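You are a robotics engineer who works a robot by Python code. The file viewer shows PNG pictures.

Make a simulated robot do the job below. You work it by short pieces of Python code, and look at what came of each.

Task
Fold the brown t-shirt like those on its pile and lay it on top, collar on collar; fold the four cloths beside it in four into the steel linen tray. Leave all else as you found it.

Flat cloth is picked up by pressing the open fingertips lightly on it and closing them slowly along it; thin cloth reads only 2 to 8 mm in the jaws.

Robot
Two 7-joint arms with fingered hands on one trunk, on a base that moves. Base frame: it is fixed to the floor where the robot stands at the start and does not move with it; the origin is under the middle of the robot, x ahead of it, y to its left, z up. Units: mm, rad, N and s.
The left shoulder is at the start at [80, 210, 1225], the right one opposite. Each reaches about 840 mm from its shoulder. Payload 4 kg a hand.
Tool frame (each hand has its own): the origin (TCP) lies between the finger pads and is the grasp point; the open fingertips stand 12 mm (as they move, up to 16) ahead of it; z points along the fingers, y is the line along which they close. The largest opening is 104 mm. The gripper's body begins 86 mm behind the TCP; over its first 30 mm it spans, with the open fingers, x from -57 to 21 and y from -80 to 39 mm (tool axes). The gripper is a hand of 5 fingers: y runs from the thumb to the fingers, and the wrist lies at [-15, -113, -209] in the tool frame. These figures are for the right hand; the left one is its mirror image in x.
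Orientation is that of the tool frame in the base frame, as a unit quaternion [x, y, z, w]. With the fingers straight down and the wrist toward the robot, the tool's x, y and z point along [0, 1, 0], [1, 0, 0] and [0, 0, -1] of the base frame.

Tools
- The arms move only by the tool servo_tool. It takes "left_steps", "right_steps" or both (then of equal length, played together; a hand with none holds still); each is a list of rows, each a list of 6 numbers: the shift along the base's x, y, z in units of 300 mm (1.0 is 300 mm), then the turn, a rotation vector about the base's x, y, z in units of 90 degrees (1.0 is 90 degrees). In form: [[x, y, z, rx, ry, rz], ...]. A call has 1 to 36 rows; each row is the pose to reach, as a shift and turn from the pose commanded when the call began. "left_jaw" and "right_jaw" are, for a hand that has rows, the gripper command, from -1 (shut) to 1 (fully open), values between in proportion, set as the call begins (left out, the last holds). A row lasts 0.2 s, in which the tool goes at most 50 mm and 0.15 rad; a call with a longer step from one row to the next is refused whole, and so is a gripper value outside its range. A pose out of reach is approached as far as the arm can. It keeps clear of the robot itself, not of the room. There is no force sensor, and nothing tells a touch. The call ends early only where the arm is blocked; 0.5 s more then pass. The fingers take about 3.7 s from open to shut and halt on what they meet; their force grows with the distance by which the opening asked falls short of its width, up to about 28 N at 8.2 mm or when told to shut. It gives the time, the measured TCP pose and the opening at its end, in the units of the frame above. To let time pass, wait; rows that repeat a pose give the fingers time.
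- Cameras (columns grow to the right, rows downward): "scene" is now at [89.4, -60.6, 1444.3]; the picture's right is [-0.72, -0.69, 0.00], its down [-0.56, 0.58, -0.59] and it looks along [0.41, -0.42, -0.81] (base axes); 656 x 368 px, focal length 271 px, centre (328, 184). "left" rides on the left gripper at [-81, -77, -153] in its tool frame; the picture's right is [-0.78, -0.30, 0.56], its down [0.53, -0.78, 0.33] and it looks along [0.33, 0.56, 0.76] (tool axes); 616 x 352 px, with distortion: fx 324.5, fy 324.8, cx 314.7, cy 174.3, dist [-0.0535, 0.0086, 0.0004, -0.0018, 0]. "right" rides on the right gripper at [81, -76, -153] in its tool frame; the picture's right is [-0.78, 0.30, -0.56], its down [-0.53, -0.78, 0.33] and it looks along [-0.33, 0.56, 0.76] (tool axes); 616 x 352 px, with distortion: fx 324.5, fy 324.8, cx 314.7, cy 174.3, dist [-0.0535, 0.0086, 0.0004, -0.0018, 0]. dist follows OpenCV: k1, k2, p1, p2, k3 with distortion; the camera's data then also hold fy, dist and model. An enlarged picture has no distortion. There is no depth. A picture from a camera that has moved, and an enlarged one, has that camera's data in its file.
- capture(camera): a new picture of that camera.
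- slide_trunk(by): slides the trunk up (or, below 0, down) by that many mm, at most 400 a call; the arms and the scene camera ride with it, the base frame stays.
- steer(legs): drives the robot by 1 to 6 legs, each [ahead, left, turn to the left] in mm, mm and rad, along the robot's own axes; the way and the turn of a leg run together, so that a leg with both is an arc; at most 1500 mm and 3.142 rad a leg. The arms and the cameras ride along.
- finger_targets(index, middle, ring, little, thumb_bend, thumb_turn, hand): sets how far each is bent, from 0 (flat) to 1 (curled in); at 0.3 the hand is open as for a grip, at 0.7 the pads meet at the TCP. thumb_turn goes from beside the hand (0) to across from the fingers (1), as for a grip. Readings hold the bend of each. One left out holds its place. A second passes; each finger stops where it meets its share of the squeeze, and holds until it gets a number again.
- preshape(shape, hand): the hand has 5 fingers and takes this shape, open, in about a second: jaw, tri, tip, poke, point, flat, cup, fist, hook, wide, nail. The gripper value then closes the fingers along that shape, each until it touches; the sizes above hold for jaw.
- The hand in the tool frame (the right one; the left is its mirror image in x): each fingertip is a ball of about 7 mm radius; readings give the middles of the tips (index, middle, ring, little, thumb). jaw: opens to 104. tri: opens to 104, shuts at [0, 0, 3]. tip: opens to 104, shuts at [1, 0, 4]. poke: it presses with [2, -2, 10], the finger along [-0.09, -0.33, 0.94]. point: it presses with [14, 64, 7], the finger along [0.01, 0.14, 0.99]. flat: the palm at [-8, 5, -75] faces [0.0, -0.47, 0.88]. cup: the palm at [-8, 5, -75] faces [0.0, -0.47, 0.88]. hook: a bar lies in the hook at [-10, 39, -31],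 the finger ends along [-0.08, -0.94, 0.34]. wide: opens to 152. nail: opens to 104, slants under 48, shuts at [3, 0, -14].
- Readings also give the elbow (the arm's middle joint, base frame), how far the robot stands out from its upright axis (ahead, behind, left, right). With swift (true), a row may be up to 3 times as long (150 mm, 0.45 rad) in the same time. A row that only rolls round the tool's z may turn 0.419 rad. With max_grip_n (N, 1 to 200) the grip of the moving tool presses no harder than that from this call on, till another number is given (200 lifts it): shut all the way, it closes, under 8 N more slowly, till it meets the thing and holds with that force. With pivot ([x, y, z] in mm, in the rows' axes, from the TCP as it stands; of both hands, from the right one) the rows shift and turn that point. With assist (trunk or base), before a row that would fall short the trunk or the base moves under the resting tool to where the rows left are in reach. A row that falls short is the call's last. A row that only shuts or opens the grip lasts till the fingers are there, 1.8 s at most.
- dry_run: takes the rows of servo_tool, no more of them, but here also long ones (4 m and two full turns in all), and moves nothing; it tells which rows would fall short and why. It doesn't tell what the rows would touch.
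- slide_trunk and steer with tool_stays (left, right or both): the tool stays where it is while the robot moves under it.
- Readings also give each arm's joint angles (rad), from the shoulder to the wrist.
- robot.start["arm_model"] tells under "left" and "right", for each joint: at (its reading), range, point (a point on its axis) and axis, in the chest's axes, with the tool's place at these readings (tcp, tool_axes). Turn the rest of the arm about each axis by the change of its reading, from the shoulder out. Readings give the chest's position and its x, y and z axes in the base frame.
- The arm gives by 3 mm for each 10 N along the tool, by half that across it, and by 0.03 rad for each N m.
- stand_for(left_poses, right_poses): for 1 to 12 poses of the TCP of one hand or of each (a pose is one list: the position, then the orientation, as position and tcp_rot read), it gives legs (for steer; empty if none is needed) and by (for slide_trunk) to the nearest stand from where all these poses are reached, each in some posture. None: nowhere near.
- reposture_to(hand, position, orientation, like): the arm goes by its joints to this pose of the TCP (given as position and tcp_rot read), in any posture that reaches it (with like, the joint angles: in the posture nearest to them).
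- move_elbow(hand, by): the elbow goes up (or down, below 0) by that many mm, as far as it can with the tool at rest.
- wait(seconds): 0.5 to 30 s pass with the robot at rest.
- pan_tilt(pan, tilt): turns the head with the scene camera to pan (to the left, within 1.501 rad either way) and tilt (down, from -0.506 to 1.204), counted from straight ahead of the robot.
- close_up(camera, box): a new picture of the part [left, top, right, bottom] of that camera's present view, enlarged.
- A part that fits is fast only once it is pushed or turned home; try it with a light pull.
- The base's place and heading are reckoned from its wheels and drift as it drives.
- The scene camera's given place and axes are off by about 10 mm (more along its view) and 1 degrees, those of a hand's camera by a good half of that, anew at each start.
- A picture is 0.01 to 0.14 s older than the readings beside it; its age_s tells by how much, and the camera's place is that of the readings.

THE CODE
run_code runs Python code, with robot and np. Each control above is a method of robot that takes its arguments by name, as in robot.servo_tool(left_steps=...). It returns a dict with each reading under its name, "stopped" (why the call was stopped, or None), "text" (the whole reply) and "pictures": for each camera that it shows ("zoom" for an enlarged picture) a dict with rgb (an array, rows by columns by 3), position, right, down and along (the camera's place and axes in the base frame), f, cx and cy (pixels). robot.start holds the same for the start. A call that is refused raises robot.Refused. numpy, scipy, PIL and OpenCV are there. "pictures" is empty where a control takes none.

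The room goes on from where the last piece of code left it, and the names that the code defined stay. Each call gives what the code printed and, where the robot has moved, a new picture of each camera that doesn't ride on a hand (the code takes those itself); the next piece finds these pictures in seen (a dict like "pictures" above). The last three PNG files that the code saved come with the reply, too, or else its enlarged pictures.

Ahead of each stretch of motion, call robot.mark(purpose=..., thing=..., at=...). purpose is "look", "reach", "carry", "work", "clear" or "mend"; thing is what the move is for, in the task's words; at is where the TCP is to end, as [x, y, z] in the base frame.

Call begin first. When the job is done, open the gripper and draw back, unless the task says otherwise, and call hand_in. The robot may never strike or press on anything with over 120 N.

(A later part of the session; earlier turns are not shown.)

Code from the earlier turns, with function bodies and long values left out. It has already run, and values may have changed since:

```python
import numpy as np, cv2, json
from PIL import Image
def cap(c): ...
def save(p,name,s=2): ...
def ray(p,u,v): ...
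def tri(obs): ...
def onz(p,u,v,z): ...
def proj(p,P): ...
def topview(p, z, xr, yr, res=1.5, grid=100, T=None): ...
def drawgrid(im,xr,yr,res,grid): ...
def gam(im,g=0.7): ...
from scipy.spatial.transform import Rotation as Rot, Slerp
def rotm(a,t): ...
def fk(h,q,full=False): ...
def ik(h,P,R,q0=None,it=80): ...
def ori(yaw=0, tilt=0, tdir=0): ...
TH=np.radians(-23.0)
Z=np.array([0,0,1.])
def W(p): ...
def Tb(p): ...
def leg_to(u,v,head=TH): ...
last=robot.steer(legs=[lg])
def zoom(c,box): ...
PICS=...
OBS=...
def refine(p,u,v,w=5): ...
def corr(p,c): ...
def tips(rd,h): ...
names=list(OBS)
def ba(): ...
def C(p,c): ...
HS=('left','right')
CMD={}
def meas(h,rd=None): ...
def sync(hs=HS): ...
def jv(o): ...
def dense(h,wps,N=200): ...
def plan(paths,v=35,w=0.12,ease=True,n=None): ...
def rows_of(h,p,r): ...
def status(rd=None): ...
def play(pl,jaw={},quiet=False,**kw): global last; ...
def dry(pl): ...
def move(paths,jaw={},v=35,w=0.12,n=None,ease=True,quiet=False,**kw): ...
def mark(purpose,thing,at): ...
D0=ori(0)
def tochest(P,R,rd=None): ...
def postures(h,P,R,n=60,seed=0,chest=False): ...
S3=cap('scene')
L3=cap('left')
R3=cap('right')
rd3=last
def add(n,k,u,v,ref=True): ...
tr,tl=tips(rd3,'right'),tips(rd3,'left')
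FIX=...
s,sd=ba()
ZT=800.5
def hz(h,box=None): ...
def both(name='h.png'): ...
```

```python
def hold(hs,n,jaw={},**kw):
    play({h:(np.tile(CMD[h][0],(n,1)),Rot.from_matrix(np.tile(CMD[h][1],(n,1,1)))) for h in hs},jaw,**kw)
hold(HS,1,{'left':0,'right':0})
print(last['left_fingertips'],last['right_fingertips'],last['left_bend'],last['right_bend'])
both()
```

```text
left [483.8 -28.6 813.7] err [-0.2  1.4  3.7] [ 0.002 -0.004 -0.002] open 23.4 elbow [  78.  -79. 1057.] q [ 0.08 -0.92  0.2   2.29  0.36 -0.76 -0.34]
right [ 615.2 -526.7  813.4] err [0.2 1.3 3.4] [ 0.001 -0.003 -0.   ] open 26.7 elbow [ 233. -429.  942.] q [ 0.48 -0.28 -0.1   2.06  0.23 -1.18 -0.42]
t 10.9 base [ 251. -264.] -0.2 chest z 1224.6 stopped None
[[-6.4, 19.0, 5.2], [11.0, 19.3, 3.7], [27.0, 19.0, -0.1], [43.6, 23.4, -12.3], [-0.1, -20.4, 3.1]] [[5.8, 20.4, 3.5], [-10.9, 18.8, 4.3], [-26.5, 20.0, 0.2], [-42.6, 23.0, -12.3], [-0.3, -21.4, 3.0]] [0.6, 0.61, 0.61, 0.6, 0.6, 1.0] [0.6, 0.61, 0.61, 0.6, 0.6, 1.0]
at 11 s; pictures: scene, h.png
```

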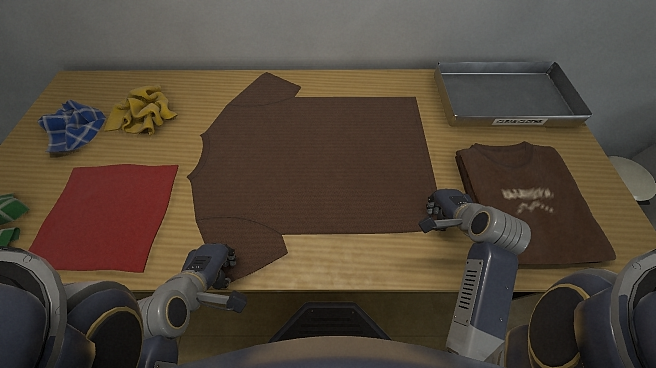

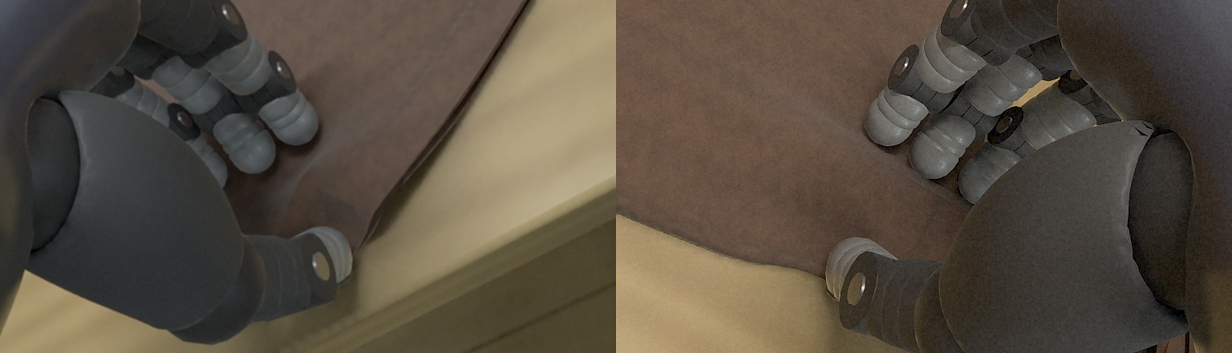

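```python
hold(HS,3,{'left':0,'right':0})
print(last['left_fingertips'],last['right_fingertips'],last['left_bend'],last['right_bend'])
both()
```

```text
left [482.9 -28.5 813.5] err [-1.1  1.5  3.5] [ 0.002 -0.001 -0.004] open 0.0 elbow [  78.  -79. 1057.] q [ 0.08 -0.91  0.2   2.29  0.36 -0.77 -0.34]
right [ 614.4 -527.1  814.2] err [-0.6  0.9  4.2] [-0.001 -0.002 -0.002] open 0.0 elbow [ 234. -430.  942.] q [ 0.48 -0.28 -0.1   2.06  0.22 -1.18 -0.42]
t 13.6 base [ 251. -264.] -0.2 chest z 1224.6 stopped None
[[-7.3, 5.7, 4.9], [12.4, -0.5, 3.8], [27.2, -0.8, -0.1], [43.4, 2.5, -11.7], [0.0, -7.9, 3.4]] [[7.5, 6.3, 5.4], [-10.5, 4.6, 4.1], [-27.9, -0.1, -0.1], [-42.1, 2.1, -12.7], [0.7, -9.0, 3.5]] [0.67, 0.71, 0.72, 0.72, 0.7, 1.0] [0.68, 0.7, 0.72, 0.72, 0.7, 1.0]
at 14 s; pictures: scene, h.png
```

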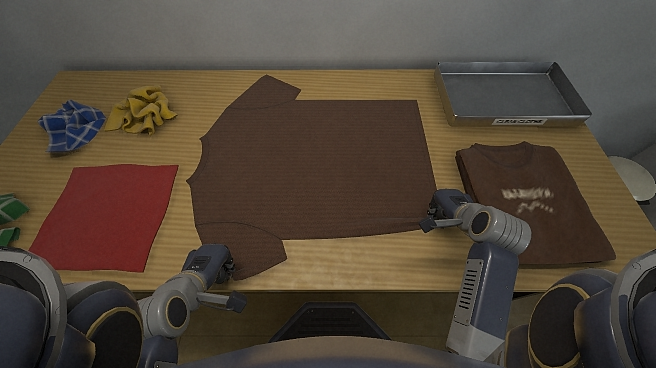

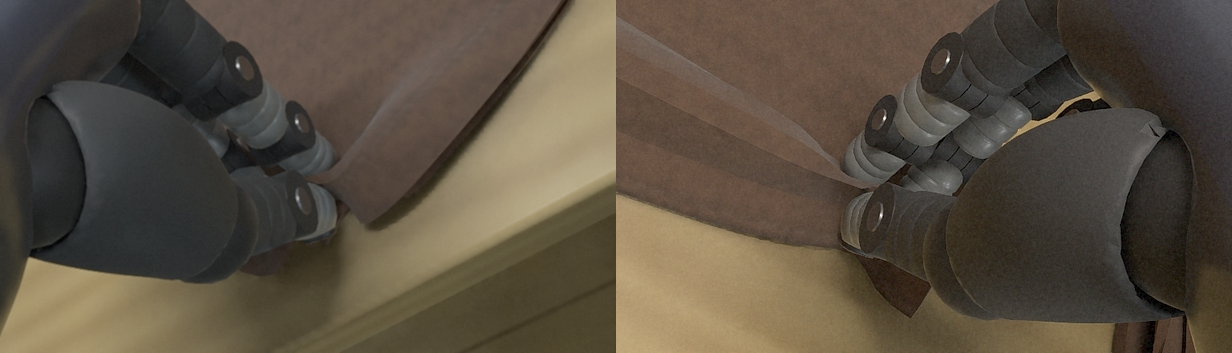

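```python
mark('work','brown t-shirt: draw it nearer by its near side',[304,-30,830])
move({'left':[[484,-30,832]],'right':[[615,-528,832]]},n=3)
both()
def top(xr=(400,1250),yr=(-1100,650),res=1.4,z=None,name='a.png',grid=100):
    p=C(cap('scene'),'scene');Image.fromarray(gam(topview(p,z or ZT+3,xr,yr,res,grid,T=W))).save(name);return p
top();
```

```text
left [482.8 -28.4 832.8] err [-1.2  1.6  0.8] [ 0.001  0.002 -0.002] open 0.0 elbow [  76.  -80. 1059.] q [ 0.08 -0.92  0.22  2.36  0.36 -0.83 -0.32]
right [ 614.2 -526.3  832.6] err [-0.8  1.7  0.6] [ 0.001  0.002 -0.   ] open 0.0 elbow [ 240. -433.  940.] q [ 0.48 -0.26 -0.1   2.11  0.22 -1.25 -0.4 ]
t 14.6 base [ 251. -264.] -0.2 chest z 1224.5 stopped None
at 15 s; pictures: scene, h.png, a.png
```

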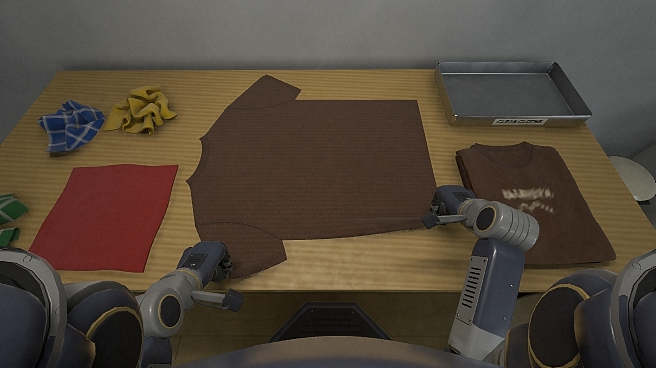

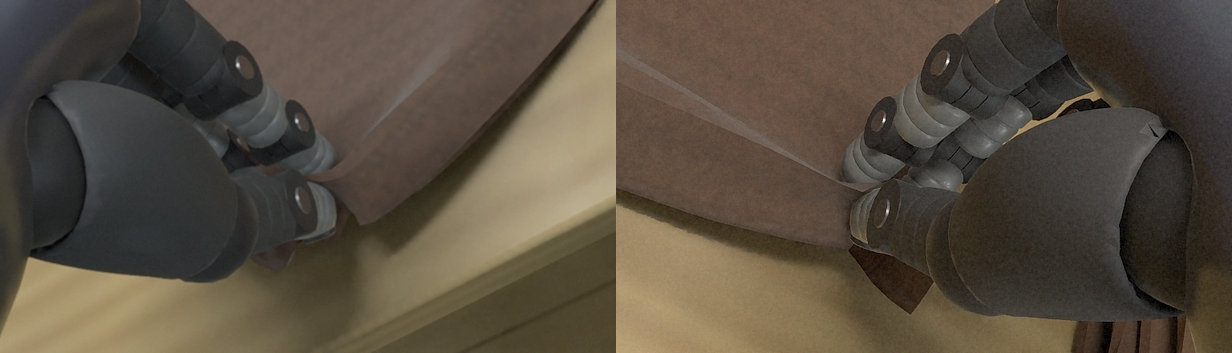

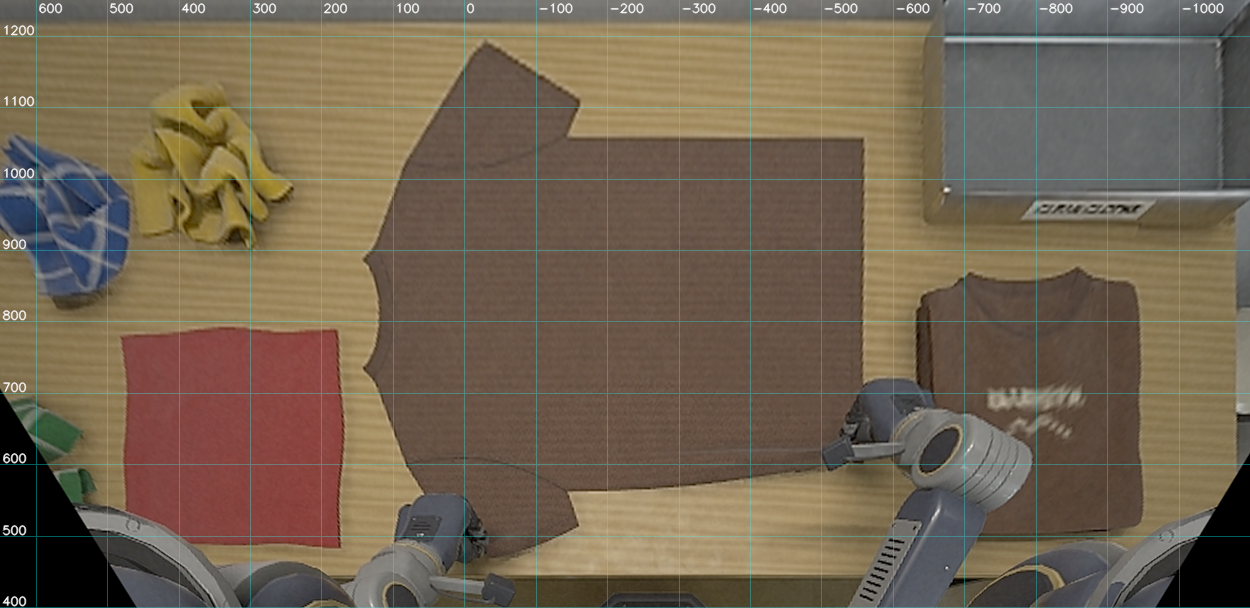

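```python
def drive(u,v,head=TH,**kw):
    global last
    b0=np.array(last['robot x, y, heading']);last=robot.steer(legs=[leg_to(u,v,head)],**kw);b1=np.array(last['robot x, y, heading'])
    Rz=rotm(Z,b1[2]-b0[2]);stay=kw.get('tool_stays')
    for h in HS:
        if stay in (h,'both'): continue
        p,R=CMD[h];CMD[h]=(Tb(Rz@(W(p)-np.r_[b0[:2],0])+np.r_[b1[:2],0]),Rz@R)
    status()
drive(76,-264,last['robot x, y, heading'][2])
both();Pt=top(xr=(250,1100))
```

```text
left [307.3 -27.6 832.8] err [4.  1.7 0.8] [ 0.001  0.002 -0.003] open 0.0 elbow [ -98.  -79. 1059.] q [ 0.08 -0.92  0.22  2.36  0.36 -0.83 -0.32]
right [ 438.8 -525.3  832.9] err [4.  1.9 0.9] [ 0.001  0.002 -0.001] open 0.0 elbow [  65. -432.  940.] q [ 0.48 -0.26 -0.1   2.11  0.22 -1.25 -0.4 ]
t 18.9 base [  71. -264.] -0.1 chest z 1224.5 stopped None
at 19 s; pictures: scene, h.png, a.png
```

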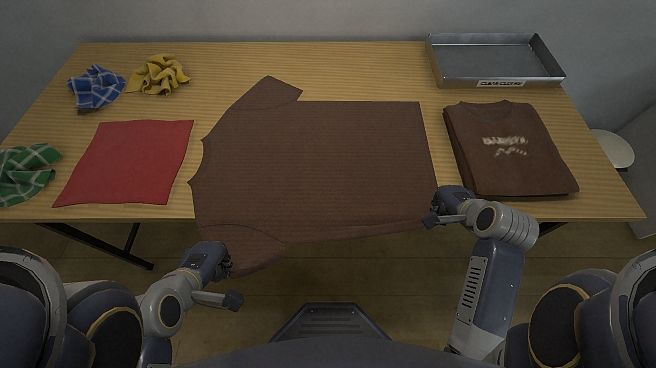

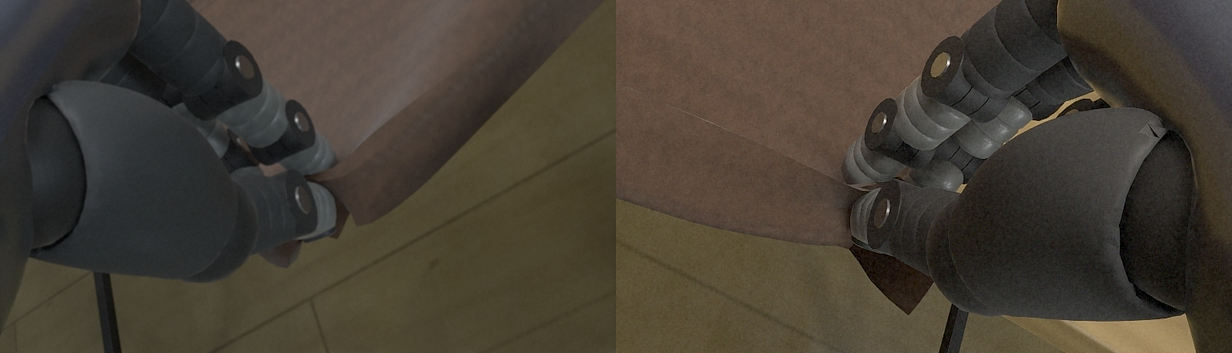

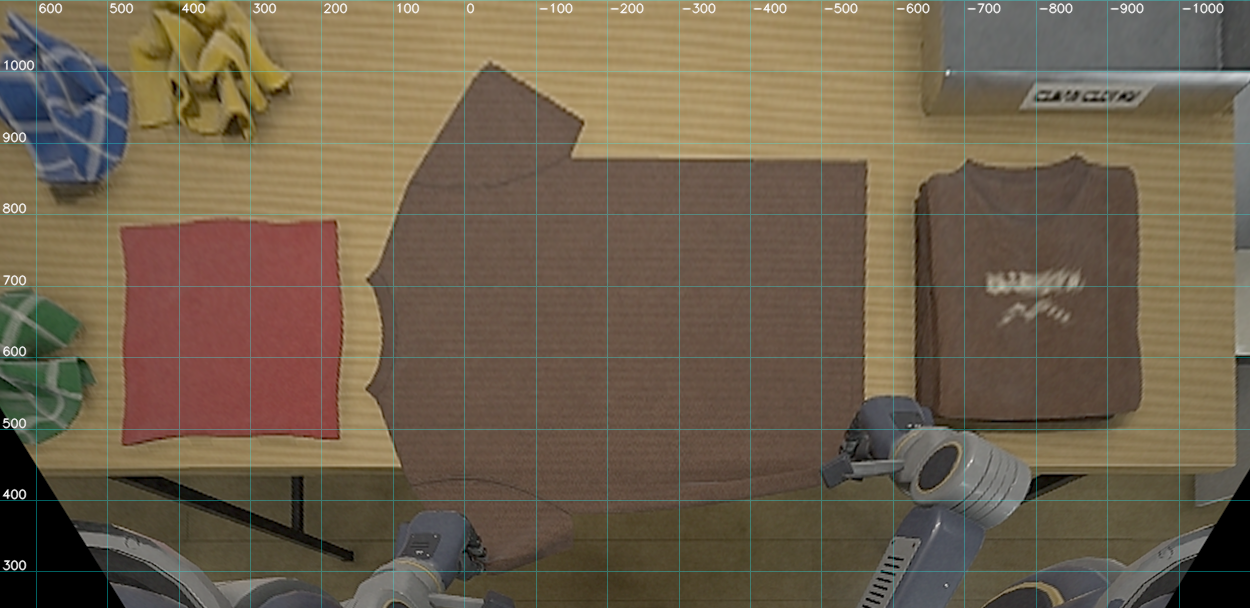

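```python
for h in HS: CMD[h]=(CMD[h][0]+[4.9,0.1,0],CMD[h][1])
def drive(u,v,head=None,**kw):
    global last
    m0={h:meas(h) for h in HS}
    lg=leg_to(u,v,TH if head is None else TH+np.radians(head))
    last=robot.steer(legs=[lg],**kw);stay=kw.get('tool_stays')
    for h in HS:
        if stay in (h,'both'): continue
        m1=meas(h);dR=m1[1]@m0[h][1].T;dR=rotm(Z,Rot.from_matrix(dR).as_rotvec()[2])
        CMD[h]=(m1[0]+dR@(CMD[h][0]-m0[h][0]),dR@CMD[h][1])
    status()
    if last['stopped']: print(last['text'])
pl=plan({'left':[[350,-32,878],[420,-33,922],[500,-34,945],[605,-34,905],[678,-34,824]],
         'right':[[446,-529,843],[463,-530,853],[487,-531,858],[518,-531,847],[540,-531,824]]},v=24)
dry(pl);print(CMD)
```

```text
22 rows: every row is in reach
left fingertips at the last pose, as now bent (base frame): [[613.0, -303.0, 820.0], [616.0, -283.0, 822.0], [622.0, -270.0, 825.0], [630.0, -256.0, 837.0], [604.0, -291.0, 821.0]]
right fingertips at the last pose, as now bent (base frame): [[297.0, -694.0, 820.0], [290.0, -710.0, 821.0], [279.0, -724.0, 825.0], [275.0, -738.0, 837.0], [284.0, -697.0, 821.0]]
{'left': (array([308.251, -29.226, 832.   ]), array([[-0.001,  1.   ,  0.   ],
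       [ 1.   ,  0.001,  0.   ],
       [ 0.   ,  0.   , -1.   ]])), 'right': (array([ 439.749, -527.095,  832.   ]), array([[-0.001,  1.   ,  0.   ],
       [ 1.   ,  0.001,  0.   ],
       [ 0.   ,  0.   , -1.   ]]))}
at 21 s; pictures: scene
```

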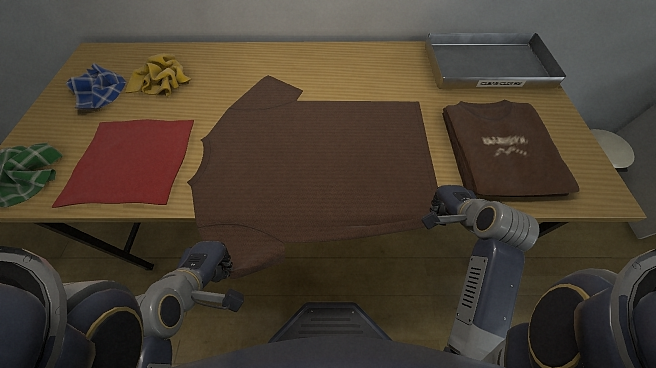

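```python
mark('work','brown t-shirt: fold the near side over',[674,-31,826])
move({'left':[[350,-30,878],[420,-30,922],[500,-31,945],[605,-31,905],[674,-31,826]],
      'right':[[446,-527,843],[463,-528,853],[487,-528,858],[516,-529,847],[538,-529,826]]},v=26)
both();Pt=top(xr=(350,1050),yr=(-700,250),res=0.8,grid=50)
```

```text
left [674.2 -29.4 826.5] err [0.2 1.6 0.5] [ 0.002  0.003 -0.003] open 0.0 elbow [275. -62. 950.] q [-0.02  0.49  0.19  1.32  0.01 -1.16 -0.17]
right [ 538.  -527.1  826.7] err [0.  1.9 0.7] [-0.001  0.003 -0.001] open 0.0 elbow [ 152. -479.  924.] q [ 0.41  0.07 -0.18  1.82  0.16 -1.26 -0.23]
t 26.5 base [  71. -264.] -0.1 chest z 1224.5 stopped None
at 27 s; pictures: scene, h.png, a.png
```

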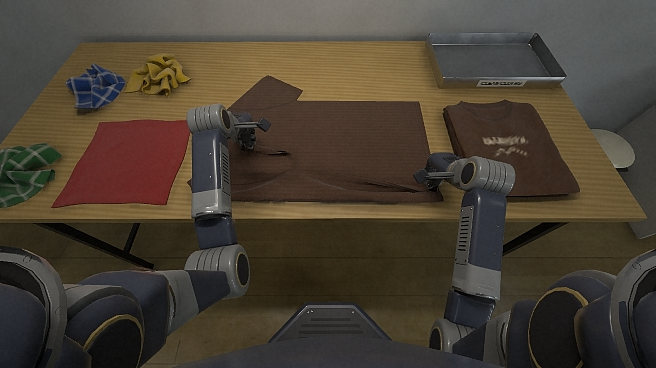

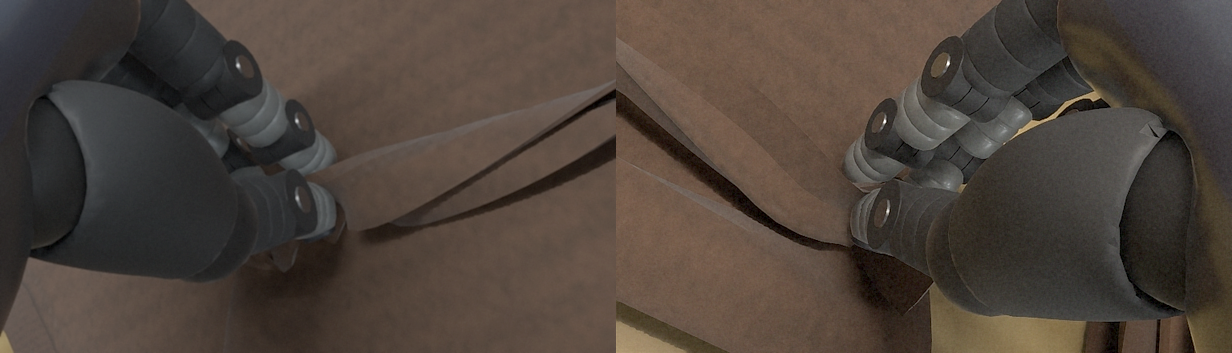

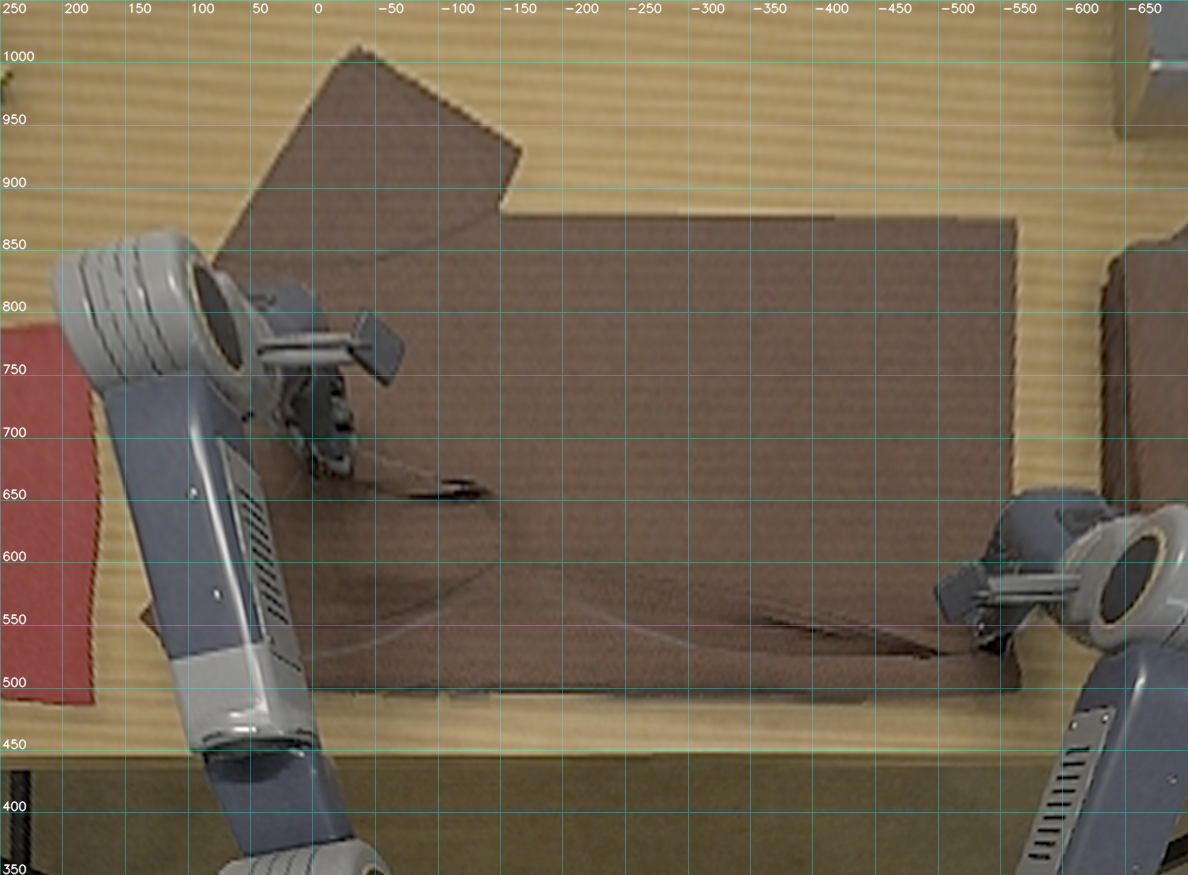

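```python
mark('clear','brown t-shirt',[696,-31,830])
move({'left':[[694,-31,828]],'right':[[558,-529,828]]},n=8,ease=False,jaw={'left':40,'right':40})
both();Pt=top(xr=(350,1050),yr=(-700,250),res=0.8,grid=50)
```

```text
left [693.9 -29.2 828.5] err [-0.1  1.8  0.5] [ 0.002  0.003 -0.003] open 41.4 elbow [293. -61. 959.] q [-0.02  0.55  0.18  1.23  0.   -1.14 -0.17]
right [ 557.2 -527.5  828.6] err [-0.8  1.5  0.6] [-0.001  0.003 -0.001] open 40.5 elbow [ 170. -486.  925.] q [ 0.39  0.14 -0.18  1.76  0.16 -1.26 -0.2 ]
t 28.7 base [  71. -264.] -0.1 chest z 1224.5 stopped None
at 29 s; pictures: scene, h.png, a.png
```

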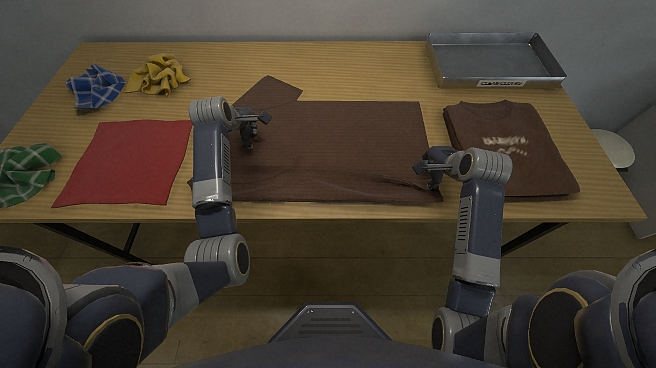

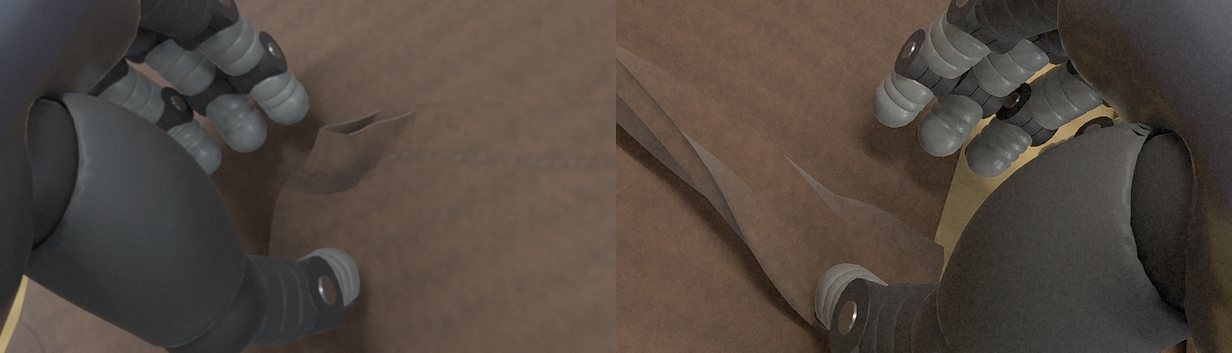

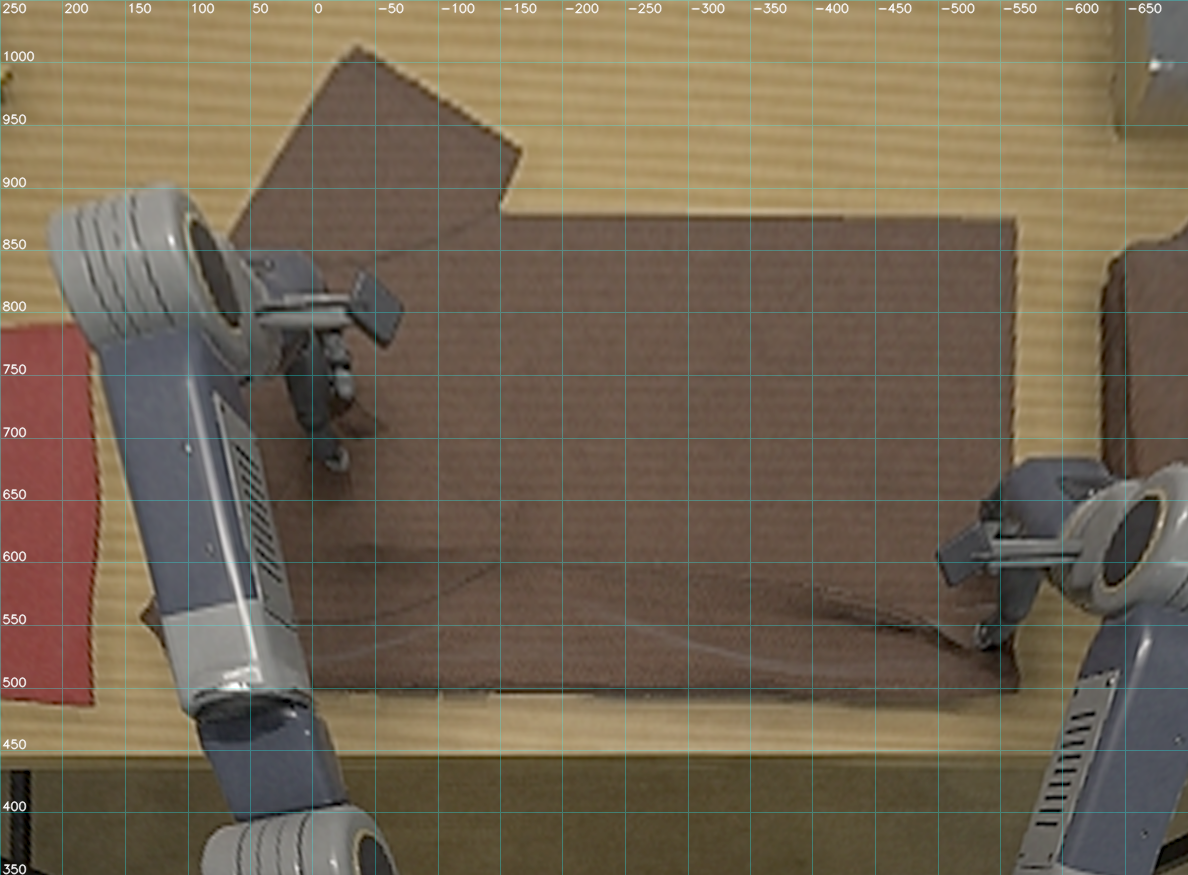

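```python
z=zoom('scene',[340,145,460,215]);z['rgb']=gam(z['rgb'],.6);save(z,'a.png')
p=cap('right');p['rgb']=gam(p['rgb'],.6);save(p,'r.png')
```

```text
at 29 s; pictures: a.png, r.png
```

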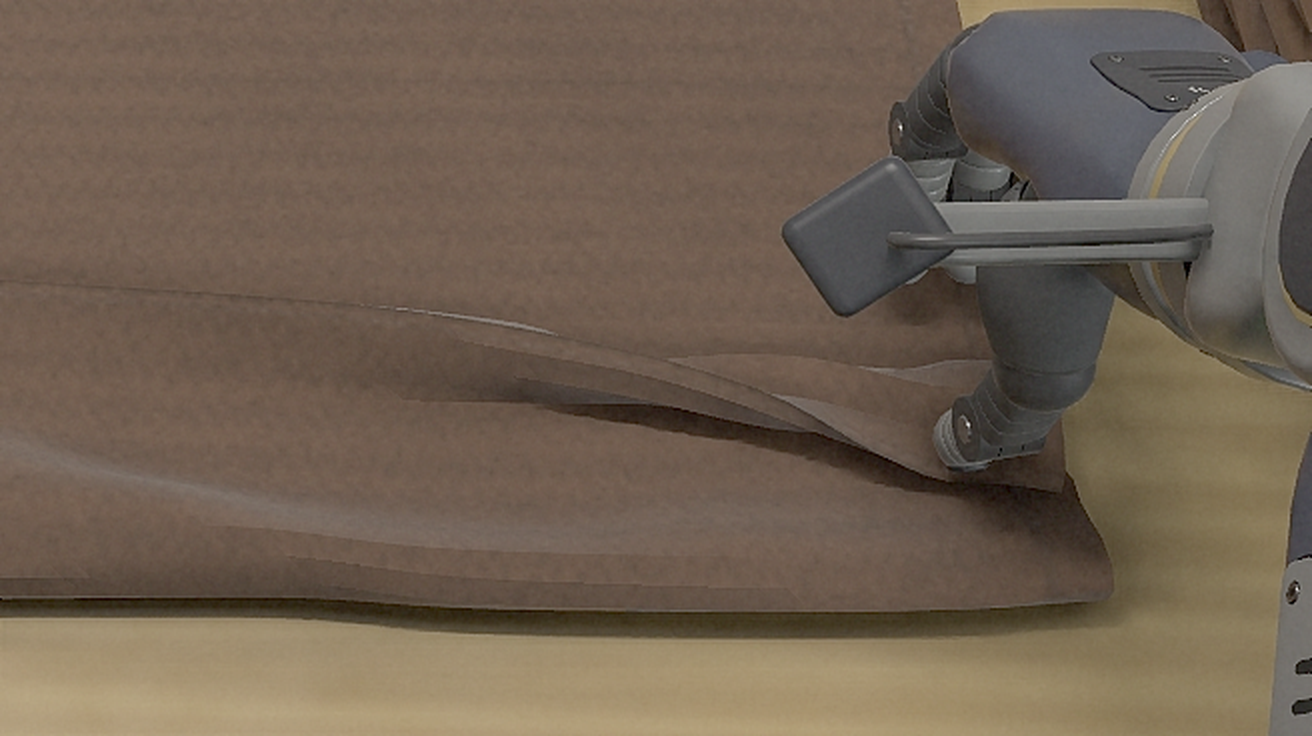

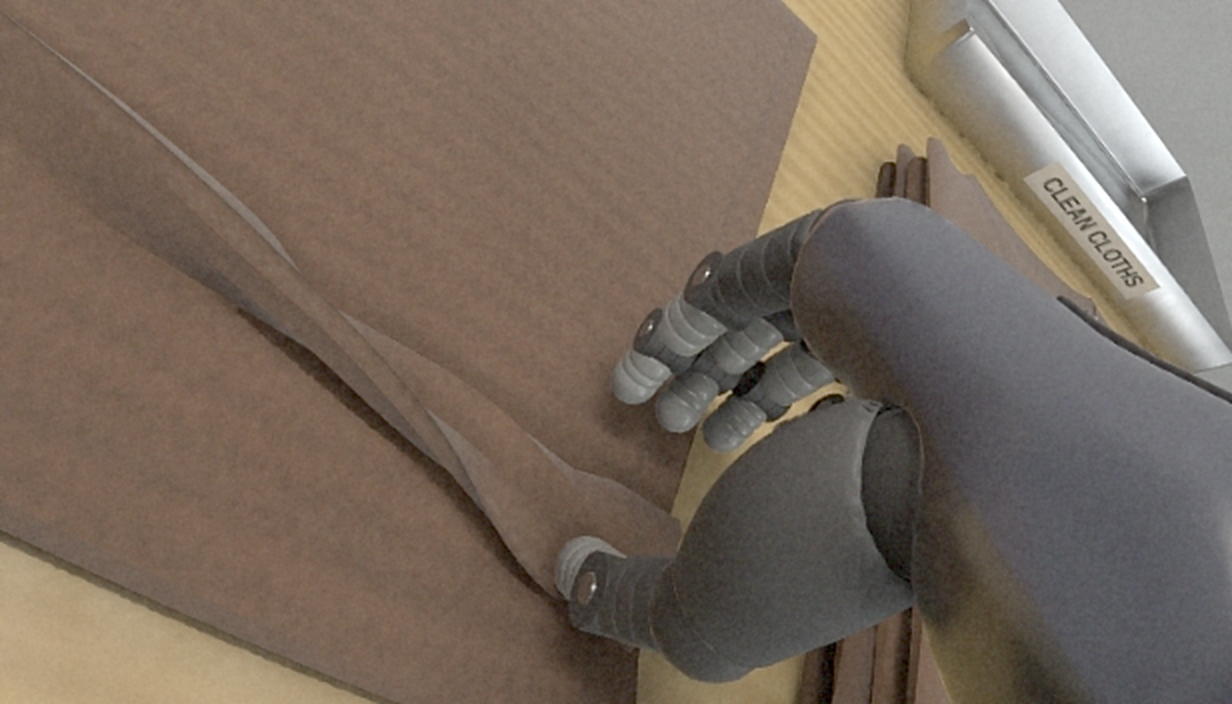

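```python
mark('clear','brown t-shirt',[790,-38,880])
move({'left':[[725,-32,829],[755,-35,845],[795,-40,880]],'right':[[590,-529,828],[625,-530,842],[670,-533,880]]},v=18)
both();Pt=top(xr=(350,1050),yr=(-700,250),res=0.8,grid=50)
```

```text
left [795.  -38.2 880.2] err [0.  1.8 0.2] [ 0.002  0.003 -0.003] open 41.4 elbow [ 385.  -57. 1035.] q [ 0.    0.96  0.16  0.75 -0.05 -1.05 -0.12]
right [ 669.8 -531.   879.8] err [-0.2  2.  -0.2] [ 0.001  0.004 -0.001] open 40.5 elbow [ 285. -521.  959.] q [ 0.3   0.55 -0.19  1.42  0.17 -1.32 -0.1 ]
t 30.9 base [  71. -264.] -0.1 chest z 1224.5 stopped None
at 31 s; pictures: scene, h.png, a.png
```

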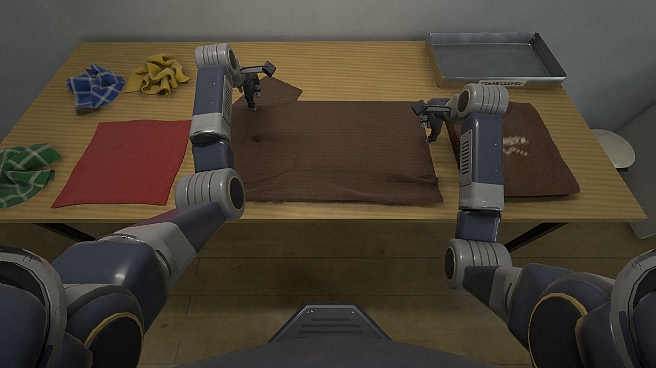

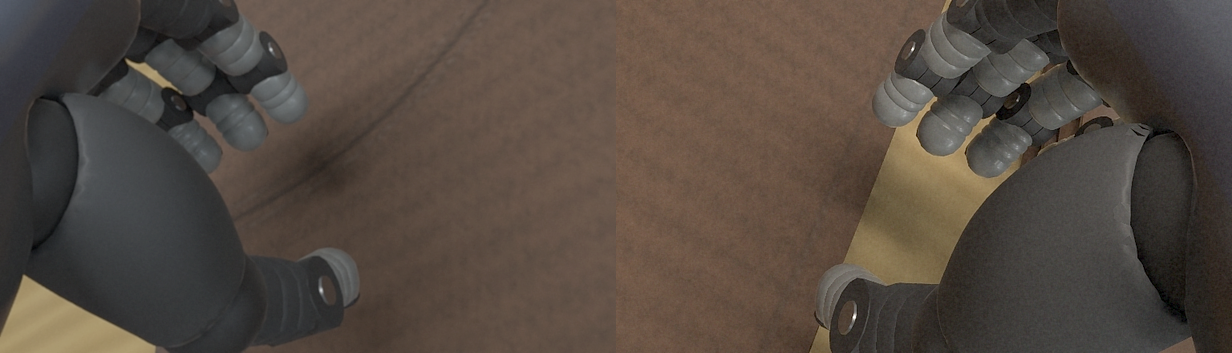

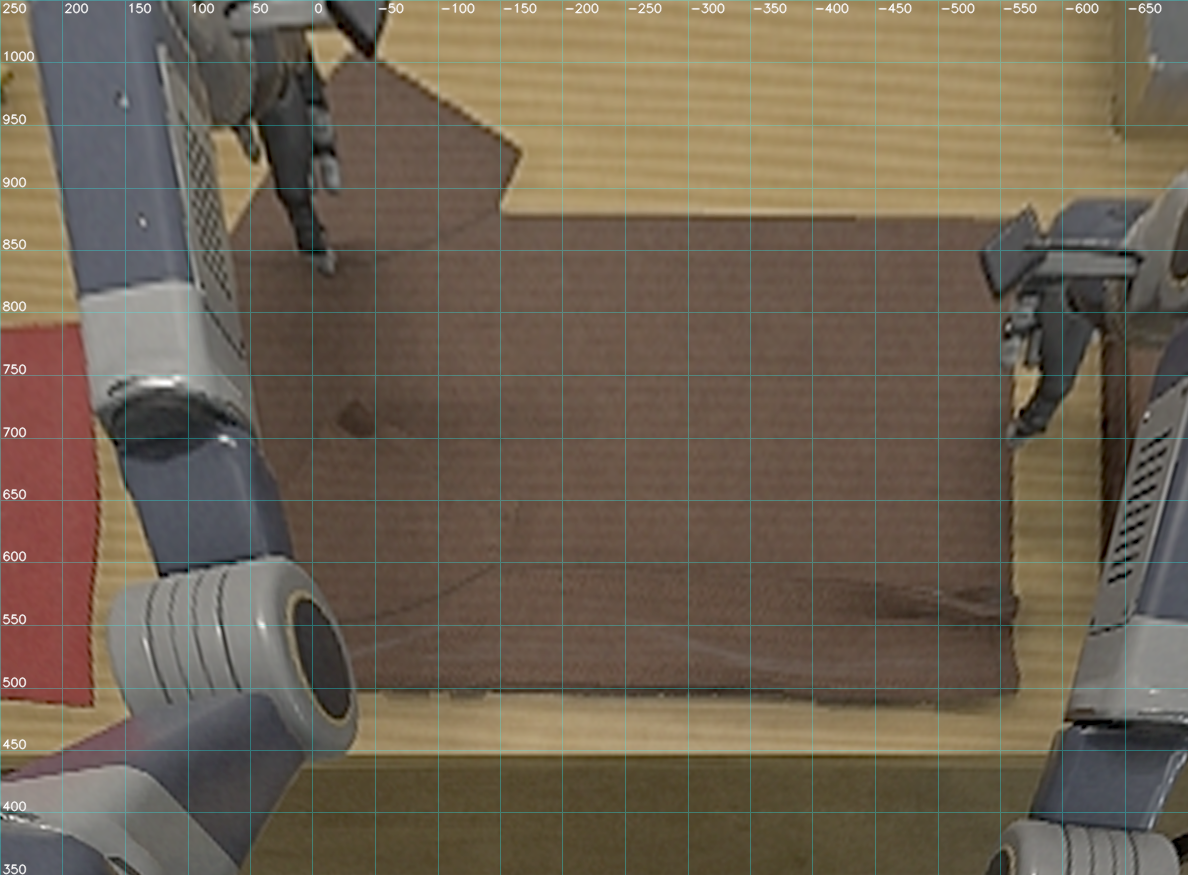

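```python
z=zoom('scene',[360,150,470,212]);z['rgb']=gam(z['rgb'],.6);save(z,'a.png')
z=zoom('scene',[215,115,335,210]);z['rgb']=gam(z['rgb'],.6);save(z,'b.png')
```

```text
at 31 s; pictures: a.png, b.png
```

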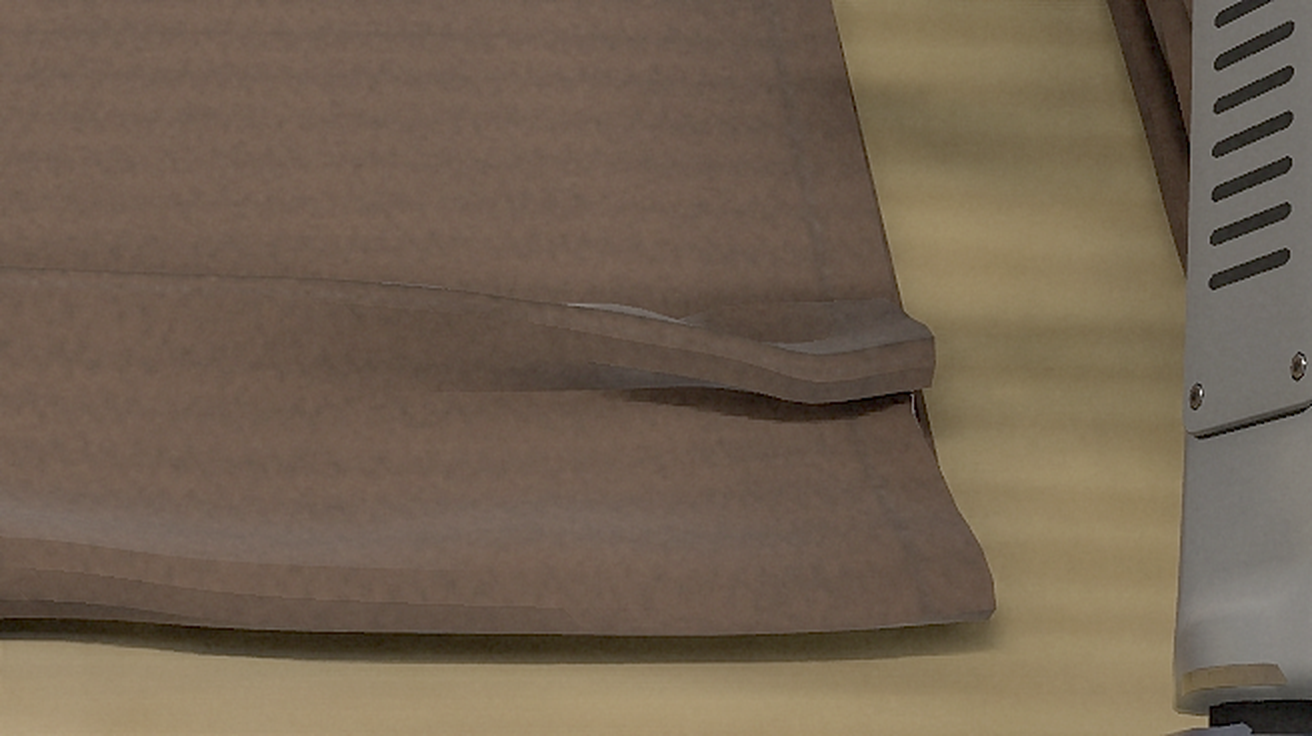

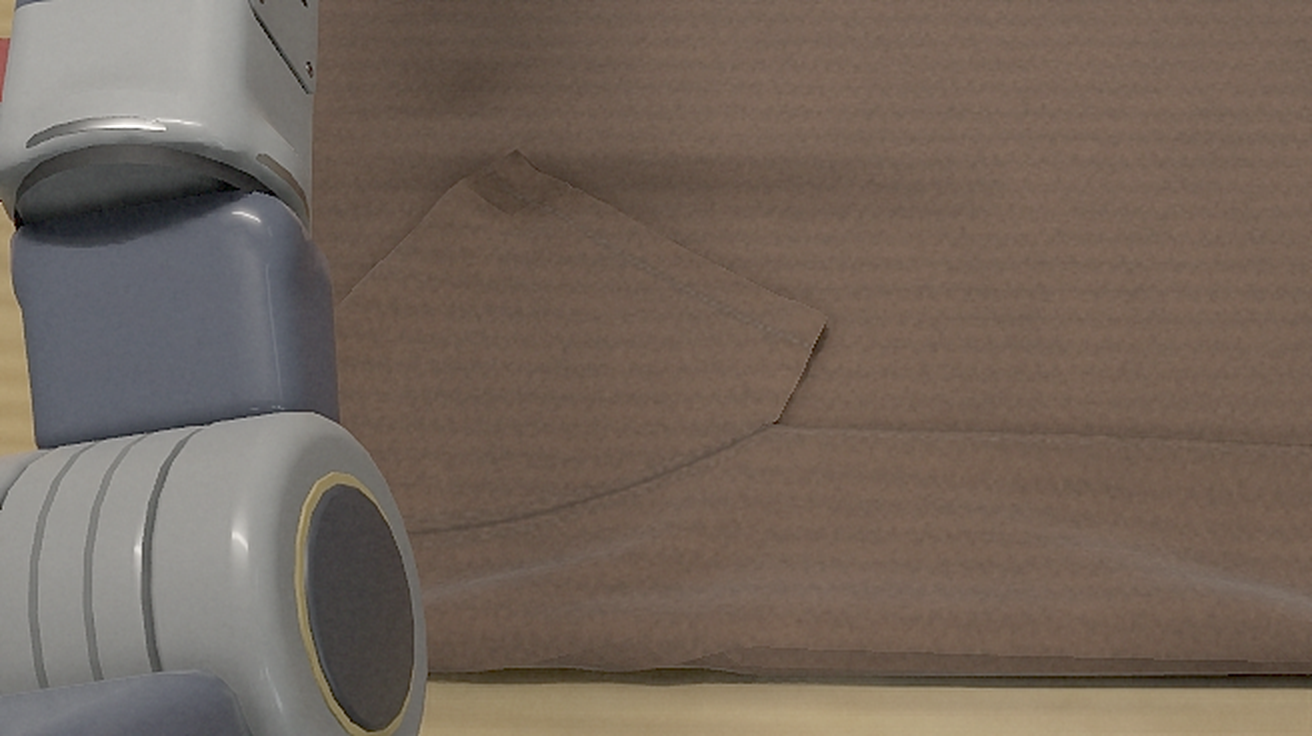

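```python
mark('reach','brown t-shirt, far sleeve and far hem corner',[982,-40,812])
drive(250,-264,0)
Pt=top(xr=(400,1100),yr=(-700,250),res=0.8,grid=50)
def htop(h,c,half=110,res=0.4,z=None,grid=20):
    p=C(cap(h),h);return gam(topview(p,z or ZT+3,(c[0]-half,c[0]+half),(c[1]-half,c[1]+half),res,grid,T=W))
Image.fromarray(np.hstack([htop('left',(980,-40)),htop('right',(850,-530))])).save('h.png')
```

```text
left [973.3 -36.2 880.5] err [0.  1.8 0.2] [ 0.001  0.002 -0.003] open 41.4 elbow [ 564.  -56. 1035.] q [ 0.    0.96  0.16  0.75 -0.05 -1.05 -0.13]
right [ 849.4 -529.8  880.3] err [-0.2  2.  -0.2] [-0.001  0.003 -0.001] open 40.5 elbow [ 464. -521.  959.] q [ 0.3   0.55 -0.19  1.42  0.17 -1.32 -0.1 ]
t 33.2 base [ 249. -262.] 0.3 chest z 1224.5 stopped None
at 33 s; pictures: scene, a.png, h.png
```

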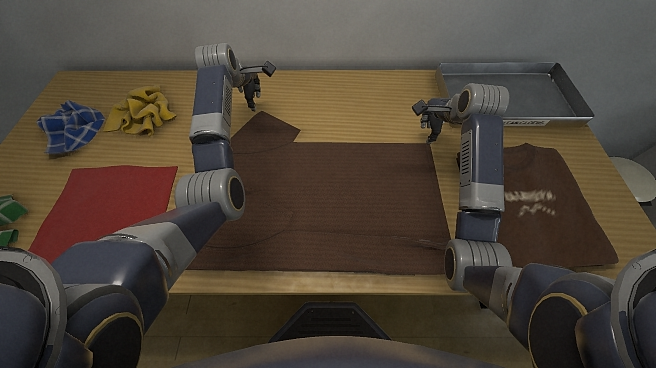

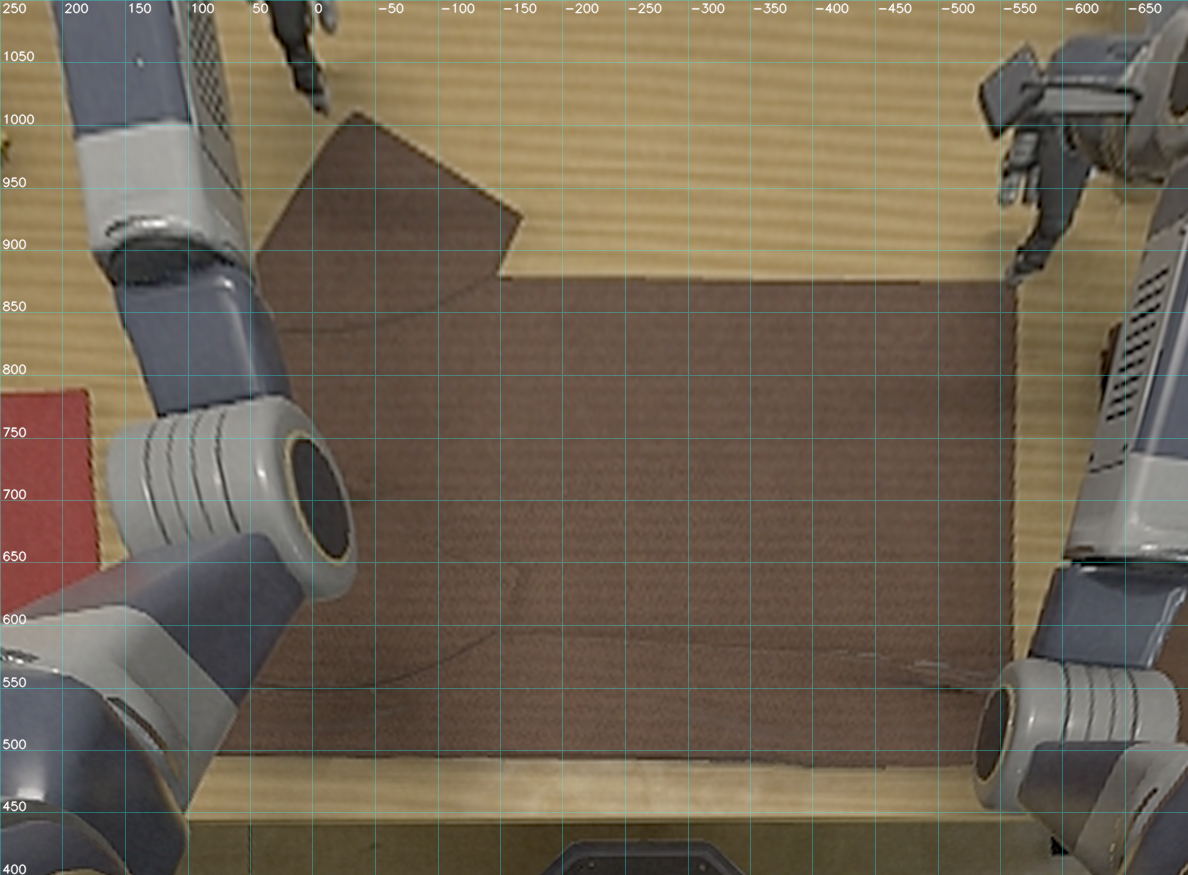

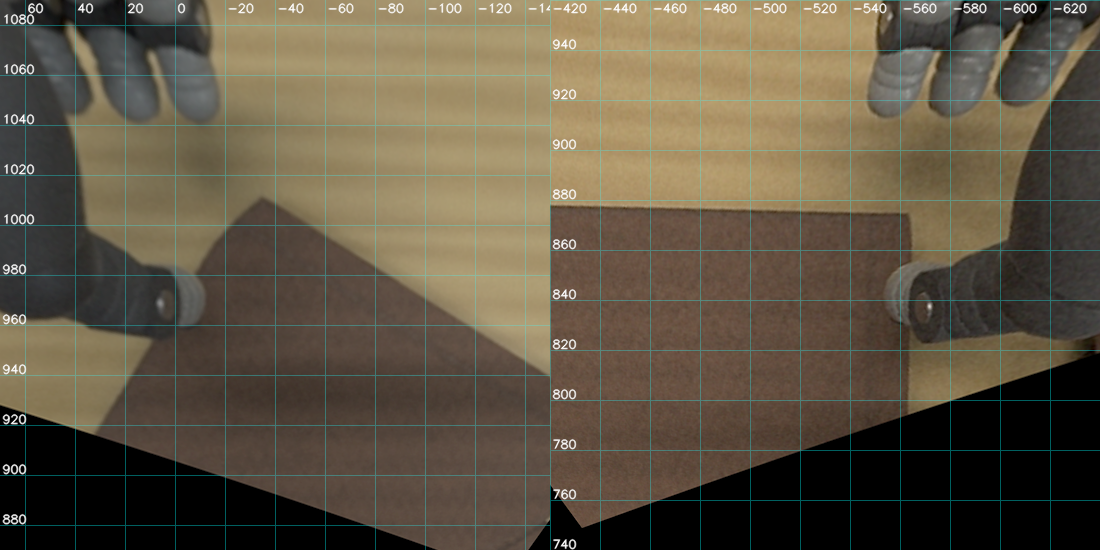

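```python
move({'left':[([978,-38,835],D0),([978,-38,810],D0)],'right':[([849,-541,835],D0),([849,-541,810],D0)]},v=16,jaw={'left':31,'right':31})
hold(HS,7,{'left':0,'right':0})
print(last['left_fingertips'],last['right_fingertips'])
both();Pt=top(xr=(400,1100),yr=(-700,250),res=0.8,grid=50)
```

```text
left [978.3 -36.6 813.2] err [0.3 1.4 3.2] [0.    0.    0.003] open 30.8 elbow [ 564.  -53. 1036.] q [ 0.02  0.96  0.15  0.51 -0.05 -0.82 -0.13]
right [ 848.9 -539.1  813.5] err [-0.1  1.9  3.5] [0.    0.    0.003] open 31.6 elbow [ 445. -516.  950.] q [ 0.32  0.48 -0.18  1.28  0.18 -1.11 -0.15]
t 34.8 base [ 249. -262.] 0.3 chest z 1224.8 stopped None
left [978.8 -36.7 814. ] err [0.8 1.3 4. ] [-0.001 -0.002  0.003] open 0.0 elbow [ 564.  -53. 1036.] q [ 0.02  0.96  0.15  0.51 -0.05 -0.82 -0.13]
right [ 849.1 -539.   814.1] err [0.1 2.  4.1] [0.    0.    0.003] open 0.0 elbow [ 445. -516.  950.] q [ 0.32  0.48 -0.18  1.28  0.18 -1.11 -0.15]
t 36.7 base [ 249. -262.] 0.3 chest z 1224.6 stopped None
[[-5.8, 3.6, 4.4], [11.8, 1.4, 5.6], [27.9, 0.6, 0.3], [42.0, 0.8, -12.3], [0.2, -10.2, 3.1]] [[5.8, 3.5, 4.0], [-11.0, 2.7, 3.7], [-26.8, 0.2, 0.2], [-43.3, 1.0, -11.9], [-0.9, -11.0, 3.5]]
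at 37 s; pictures: scene, h.png, a.png
```

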